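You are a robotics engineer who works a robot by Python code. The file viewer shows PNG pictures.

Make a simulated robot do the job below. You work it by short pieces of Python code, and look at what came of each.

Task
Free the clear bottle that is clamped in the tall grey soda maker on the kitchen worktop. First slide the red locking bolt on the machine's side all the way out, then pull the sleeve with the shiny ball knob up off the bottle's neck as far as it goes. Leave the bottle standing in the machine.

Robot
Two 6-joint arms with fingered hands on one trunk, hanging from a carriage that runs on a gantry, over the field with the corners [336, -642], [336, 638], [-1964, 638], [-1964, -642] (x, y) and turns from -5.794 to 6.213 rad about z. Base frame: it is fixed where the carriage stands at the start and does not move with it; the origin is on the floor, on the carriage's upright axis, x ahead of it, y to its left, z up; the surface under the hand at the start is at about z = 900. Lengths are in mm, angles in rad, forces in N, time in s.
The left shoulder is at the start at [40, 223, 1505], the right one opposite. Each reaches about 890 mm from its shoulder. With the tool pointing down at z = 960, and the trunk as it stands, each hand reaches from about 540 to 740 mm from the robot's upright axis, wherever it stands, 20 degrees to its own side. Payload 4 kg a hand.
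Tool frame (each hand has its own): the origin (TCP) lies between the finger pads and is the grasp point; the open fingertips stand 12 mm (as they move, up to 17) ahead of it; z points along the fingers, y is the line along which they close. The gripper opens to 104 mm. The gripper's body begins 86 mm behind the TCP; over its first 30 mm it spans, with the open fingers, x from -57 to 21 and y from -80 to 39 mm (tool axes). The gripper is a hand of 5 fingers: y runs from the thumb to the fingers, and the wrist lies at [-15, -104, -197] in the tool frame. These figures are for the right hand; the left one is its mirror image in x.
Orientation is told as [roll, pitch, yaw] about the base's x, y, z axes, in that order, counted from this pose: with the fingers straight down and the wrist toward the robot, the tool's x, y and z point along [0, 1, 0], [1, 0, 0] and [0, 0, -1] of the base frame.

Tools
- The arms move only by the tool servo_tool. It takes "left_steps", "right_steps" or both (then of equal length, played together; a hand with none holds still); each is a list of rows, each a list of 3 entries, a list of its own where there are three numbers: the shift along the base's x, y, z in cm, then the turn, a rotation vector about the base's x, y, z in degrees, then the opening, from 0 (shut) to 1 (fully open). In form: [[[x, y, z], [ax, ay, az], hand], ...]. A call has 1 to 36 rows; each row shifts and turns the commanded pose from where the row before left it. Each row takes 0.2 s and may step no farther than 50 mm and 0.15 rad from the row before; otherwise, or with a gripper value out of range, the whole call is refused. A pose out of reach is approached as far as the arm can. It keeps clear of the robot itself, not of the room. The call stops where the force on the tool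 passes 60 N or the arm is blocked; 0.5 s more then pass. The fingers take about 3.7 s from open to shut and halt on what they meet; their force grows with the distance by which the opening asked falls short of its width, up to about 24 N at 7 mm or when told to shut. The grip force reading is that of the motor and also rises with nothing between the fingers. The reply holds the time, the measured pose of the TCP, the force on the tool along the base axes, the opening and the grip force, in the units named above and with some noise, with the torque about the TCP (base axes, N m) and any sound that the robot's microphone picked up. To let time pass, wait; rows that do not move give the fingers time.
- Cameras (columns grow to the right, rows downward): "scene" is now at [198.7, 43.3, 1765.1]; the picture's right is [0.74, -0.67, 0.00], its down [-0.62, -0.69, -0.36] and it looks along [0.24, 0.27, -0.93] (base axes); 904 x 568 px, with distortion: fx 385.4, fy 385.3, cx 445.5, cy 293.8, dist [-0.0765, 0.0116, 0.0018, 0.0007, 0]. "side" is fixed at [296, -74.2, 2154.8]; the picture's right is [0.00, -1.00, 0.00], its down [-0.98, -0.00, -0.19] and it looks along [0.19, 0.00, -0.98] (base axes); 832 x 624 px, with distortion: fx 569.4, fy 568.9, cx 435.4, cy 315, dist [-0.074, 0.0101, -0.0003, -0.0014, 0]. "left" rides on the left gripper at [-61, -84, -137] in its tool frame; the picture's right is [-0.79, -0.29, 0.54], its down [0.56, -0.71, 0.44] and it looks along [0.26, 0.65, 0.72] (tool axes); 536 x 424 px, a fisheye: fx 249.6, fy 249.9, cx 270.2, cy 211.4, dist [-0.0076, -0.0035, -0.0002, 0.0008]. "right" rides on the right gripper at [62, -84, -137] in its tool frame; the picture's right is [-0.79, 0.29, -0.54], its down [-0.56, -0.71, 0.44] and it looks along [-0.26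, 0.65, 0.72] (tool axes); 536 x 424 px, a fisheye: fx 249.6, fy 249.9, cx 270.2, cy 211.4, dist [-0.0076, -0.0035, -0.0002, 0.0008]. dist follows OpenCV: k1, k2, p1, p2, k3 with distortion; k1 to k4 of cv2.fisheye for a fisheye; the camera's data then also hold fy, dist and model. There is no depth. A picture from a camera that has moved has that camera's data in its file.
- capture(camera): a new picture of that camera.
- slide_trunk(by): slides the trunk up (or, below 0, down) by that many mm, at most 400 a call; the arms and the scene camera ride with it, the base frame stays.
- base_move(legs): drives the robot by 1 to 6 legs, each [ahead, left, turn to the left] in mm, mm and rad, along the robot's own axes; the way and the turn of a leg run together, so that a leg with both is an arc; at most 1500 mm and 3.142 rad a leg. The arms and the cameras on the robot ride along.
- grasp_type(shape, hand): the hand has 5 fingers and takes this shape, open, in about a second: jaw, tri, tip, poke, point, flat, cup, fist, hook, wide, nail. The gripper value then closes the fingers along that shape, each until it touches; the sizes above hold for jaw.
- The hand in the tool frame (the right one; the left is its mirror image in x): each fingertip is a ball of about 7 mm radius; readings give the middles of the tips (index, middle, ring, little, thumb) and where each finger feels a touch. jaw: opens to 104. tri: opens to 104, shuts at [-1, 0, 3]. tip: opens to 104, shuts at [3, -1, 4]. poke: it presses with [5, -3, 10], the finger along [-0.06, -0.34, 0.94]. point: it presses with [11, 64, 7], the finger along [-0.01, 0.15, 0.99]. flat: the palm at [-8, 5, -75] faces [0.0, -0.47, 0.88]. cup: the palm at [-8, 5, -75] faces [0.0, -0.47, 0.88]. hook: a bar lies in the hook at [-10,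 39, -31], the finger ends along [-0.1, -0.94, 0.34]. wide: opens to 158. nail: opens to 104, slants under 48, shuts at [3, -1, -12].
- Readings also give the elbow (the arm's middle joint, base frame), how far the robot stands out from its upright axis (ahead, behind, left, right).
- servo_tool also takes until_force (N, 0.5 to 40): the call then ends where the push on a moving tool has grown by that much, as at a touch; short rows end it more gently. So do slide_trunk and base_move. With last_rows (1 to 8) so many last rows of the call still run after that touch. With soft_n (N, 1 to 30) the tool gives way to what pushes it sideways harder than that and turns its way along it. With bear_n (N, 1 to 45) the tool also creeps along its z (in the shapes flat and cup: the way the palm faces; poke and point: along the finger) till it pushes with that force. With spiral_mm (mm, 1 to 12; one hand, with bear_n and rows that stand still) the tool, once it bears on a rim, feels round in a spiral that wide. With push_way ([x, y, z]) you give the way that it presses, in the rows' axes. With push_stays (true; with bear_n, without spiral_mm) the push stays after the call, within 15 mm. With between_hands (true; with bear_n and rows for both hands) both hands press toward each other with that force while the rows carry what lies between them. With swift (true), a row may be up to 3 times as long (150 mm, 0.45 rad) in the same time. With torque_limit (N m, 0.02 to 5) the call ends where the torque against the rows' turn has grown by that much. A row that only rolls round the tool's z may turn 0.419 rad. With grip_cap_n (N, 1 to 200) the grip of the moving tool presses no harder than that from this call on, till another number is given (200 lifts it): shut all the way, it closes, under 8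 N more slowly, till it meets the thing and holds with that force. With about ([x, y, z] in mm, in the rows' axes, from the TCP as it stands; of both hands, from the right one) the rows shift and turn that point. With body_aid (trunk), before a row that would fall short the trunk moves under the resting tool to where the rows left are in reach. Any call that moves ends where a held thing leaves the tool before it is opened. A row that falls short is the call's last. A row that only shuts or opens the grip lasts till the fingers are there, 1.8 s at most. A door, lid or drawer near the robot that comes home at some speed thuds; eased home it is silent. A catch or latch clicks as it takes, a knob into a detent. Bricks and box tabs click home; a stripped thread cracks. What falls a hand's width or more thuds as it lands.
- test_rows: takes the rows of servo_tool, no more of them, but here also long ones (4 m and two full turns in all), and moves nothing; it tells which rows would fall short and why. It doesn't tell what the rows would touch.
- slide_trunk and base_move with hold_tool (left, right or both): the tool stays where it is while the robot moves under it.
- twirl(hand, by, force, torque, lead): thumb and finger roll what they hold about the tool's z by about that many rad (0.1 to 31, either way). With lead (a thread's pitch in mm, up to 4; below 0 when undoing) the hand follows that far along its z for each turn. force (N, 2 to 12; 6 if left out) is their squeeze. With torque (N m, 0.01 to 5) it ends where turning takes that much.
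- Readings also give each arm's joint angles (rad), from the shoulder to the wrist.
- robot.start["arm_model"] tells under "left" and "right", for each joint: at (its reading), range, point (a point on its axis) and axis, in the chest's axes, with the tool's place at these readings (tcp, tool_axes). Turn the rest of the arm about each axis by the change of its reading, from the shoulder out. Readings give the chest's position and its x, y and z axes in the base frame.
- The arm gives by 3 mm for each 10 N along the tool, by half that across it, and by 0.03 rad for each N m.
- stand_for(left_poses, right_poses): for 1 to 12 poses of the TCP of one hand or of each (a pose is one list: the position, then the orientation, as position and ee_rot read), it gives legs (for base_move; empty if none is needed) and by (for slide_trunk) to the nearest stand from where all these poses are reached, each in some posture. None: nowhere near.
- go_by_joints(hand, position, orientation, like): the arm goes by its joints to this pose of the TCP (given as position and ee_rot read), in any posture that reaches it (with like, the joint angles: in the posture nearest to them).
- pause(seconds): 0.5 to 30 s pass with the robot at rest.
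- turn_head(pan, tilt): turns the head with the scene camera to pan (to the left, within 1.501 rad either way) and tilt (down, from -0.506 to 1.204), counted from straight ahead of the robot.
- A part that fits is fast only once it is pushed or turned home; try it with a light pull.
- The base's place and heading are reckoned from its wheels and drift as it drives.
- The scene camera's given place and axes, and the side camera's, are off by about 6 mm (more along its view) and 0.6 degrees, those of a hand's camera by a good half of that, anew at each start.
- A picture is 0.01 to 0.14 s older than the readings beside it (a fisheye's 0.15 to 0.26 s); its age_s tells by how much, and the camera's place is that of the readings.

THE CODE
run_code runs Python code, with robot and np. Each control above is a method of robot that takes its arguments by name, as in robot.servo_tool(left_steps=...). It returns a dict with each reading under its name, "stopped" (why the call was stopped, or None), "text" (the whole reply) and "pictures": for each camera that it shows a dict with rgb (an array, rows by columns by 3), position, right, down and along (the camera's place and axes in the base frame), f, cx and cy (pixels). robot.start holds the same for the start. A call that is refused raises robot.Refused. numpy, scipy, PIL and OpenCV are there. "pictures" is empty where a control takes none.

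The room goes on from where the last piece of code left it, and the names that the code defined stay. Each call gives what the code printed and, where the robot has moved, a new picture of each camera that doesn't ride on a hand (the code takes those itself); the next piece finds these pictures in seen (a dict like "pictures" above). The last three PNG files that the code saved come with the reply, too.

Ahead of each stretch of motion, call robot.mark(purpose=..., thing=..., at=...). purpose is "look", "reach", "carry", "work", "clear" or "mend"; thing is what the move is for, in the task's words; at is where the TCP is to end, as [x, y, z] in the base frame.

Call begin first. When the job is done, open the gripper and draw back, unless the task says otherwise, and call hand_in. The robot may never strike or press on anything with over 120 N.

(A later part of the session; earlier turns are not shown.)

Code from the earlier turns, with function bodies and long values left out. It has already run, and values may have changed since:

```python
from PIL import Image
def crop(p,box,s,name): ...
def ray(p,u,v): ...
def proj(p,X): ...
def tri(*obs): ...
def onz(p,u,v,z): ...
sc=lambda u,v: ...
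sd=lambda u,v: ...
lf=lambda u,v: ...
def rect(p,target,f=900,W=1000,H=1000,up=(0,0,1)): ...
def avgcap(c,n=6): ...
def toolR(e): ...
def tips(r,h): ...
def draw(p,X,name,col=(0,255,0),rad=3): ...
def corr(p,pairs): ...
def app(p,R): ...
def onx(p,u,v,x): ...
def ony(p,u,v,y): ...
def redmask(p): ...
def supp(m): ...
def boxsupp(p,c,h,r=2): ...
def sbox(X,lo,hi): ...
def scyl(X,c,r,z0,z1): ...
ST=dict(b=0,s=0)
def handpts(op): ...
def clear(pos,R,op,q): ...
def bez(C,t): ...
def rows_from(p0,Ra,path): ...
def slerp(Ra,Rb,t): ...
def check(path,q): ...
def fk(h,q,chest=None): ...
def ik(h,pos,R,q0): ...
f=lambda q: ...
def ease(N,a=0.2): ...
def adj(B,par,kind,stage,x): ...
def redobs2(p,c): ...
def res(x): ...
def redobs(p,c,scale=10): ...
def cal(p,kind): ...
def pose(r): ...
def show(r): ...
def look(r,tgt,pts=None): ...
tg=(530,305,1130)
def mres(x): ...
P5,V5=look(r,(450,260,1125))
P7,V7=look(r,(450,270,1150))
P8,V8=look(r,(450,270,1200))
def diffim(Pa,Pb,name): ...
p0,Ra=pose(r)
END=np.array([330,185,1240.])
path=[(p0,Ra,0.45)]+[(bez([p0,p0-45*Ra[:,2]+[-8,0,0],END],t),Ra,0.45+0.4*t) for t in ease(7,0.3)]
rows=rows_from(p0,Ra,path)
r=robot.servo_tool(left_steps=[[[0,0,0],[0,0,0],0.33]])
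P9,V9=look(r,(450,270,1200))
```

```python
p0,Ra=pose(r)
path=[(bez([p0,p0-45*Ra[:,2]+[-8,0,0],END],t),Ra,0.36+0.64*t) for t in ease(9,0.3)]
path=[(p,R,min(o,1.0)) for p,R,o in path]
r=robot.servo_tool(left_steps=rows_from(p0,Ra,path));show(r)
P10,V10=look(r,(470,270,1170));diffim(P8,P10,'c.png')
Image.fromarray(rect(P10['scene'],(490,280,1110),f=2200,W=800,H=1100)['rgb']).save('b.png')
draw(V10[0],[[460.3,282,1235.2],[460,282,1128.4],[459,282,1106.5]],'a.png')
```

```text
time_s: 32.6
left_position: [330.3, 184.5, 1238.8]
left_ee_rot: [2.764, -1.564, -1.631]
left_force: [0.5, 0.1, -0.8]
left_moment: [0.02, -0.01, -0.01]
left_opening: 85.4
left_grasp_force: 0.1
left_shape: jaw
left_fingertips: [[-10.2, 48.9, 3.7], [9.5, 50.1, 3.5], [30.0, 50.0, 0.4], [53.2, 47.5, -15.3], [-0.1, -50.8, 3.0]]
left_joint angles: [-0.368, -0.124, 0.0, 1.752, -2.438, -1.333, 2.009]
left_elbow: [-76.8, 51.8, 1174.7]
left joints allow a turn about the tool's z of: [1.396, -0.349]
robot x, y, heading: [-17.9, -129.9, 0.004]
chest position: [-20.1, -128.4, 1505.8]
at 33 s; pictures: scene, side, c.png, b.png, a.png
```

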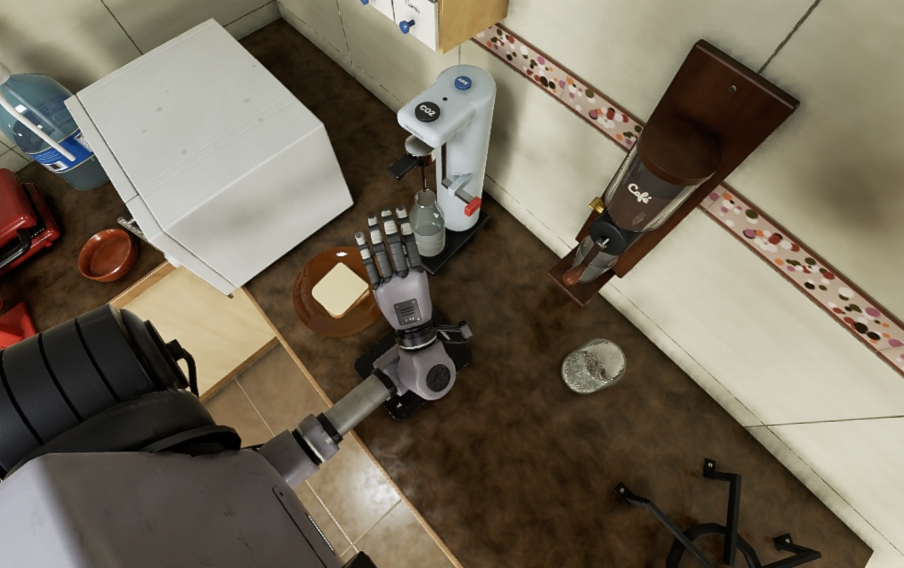

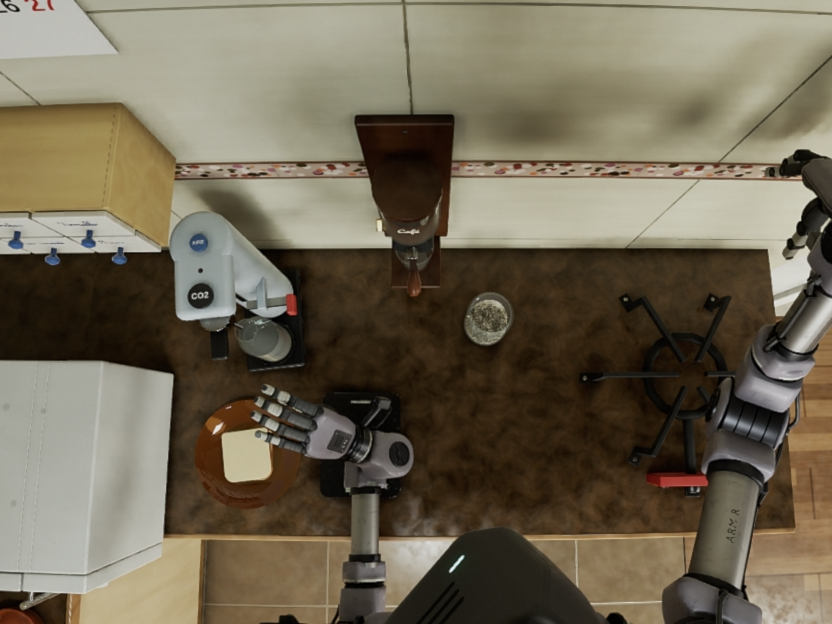

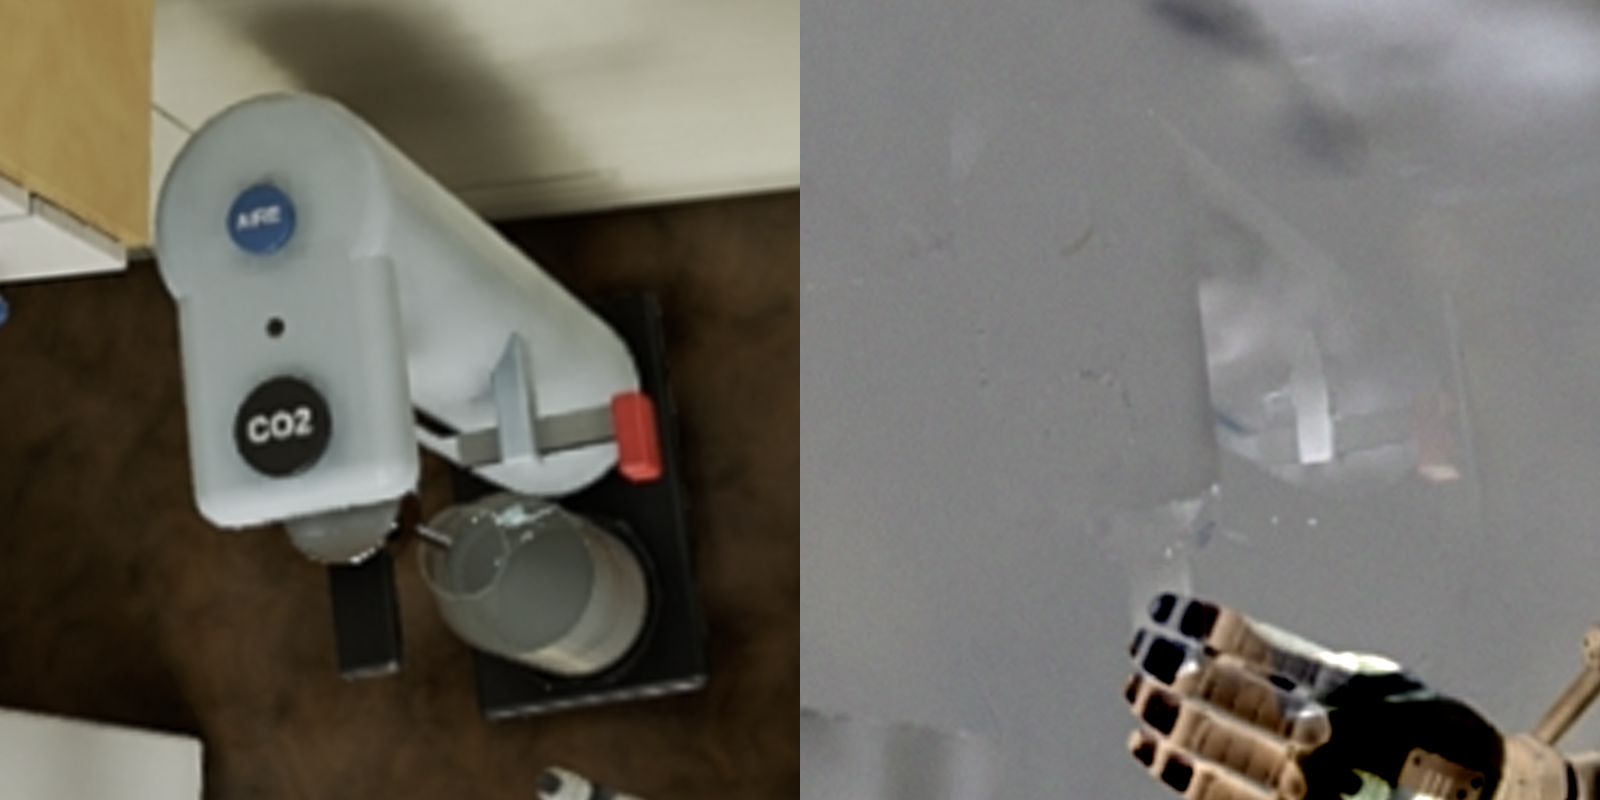

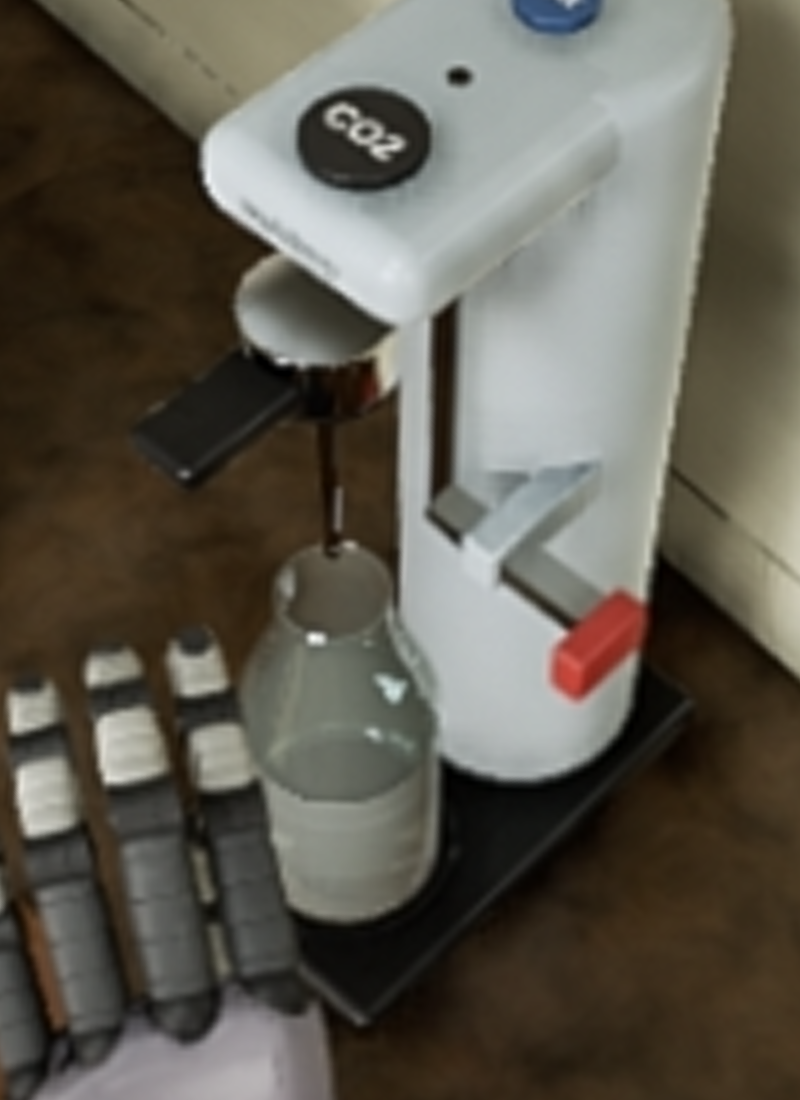

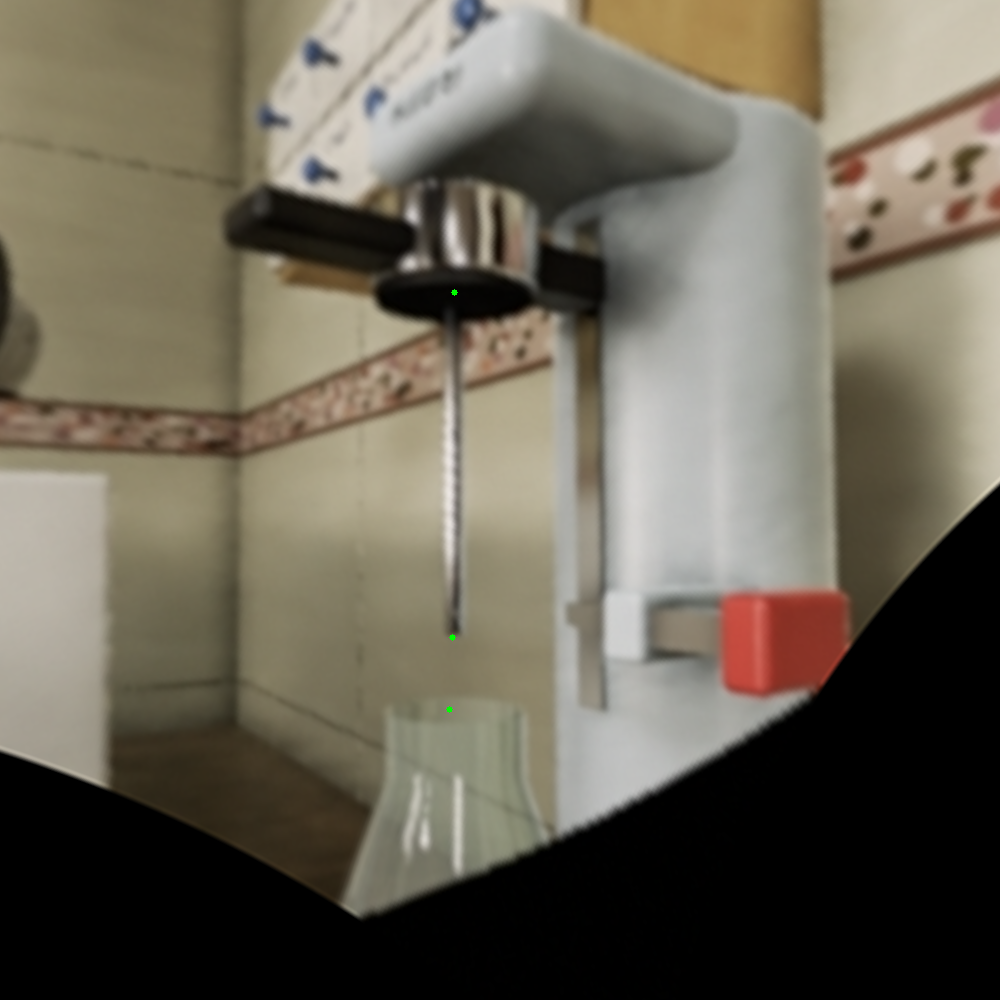

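Request:
hand_in()

```text
Handed in.
```

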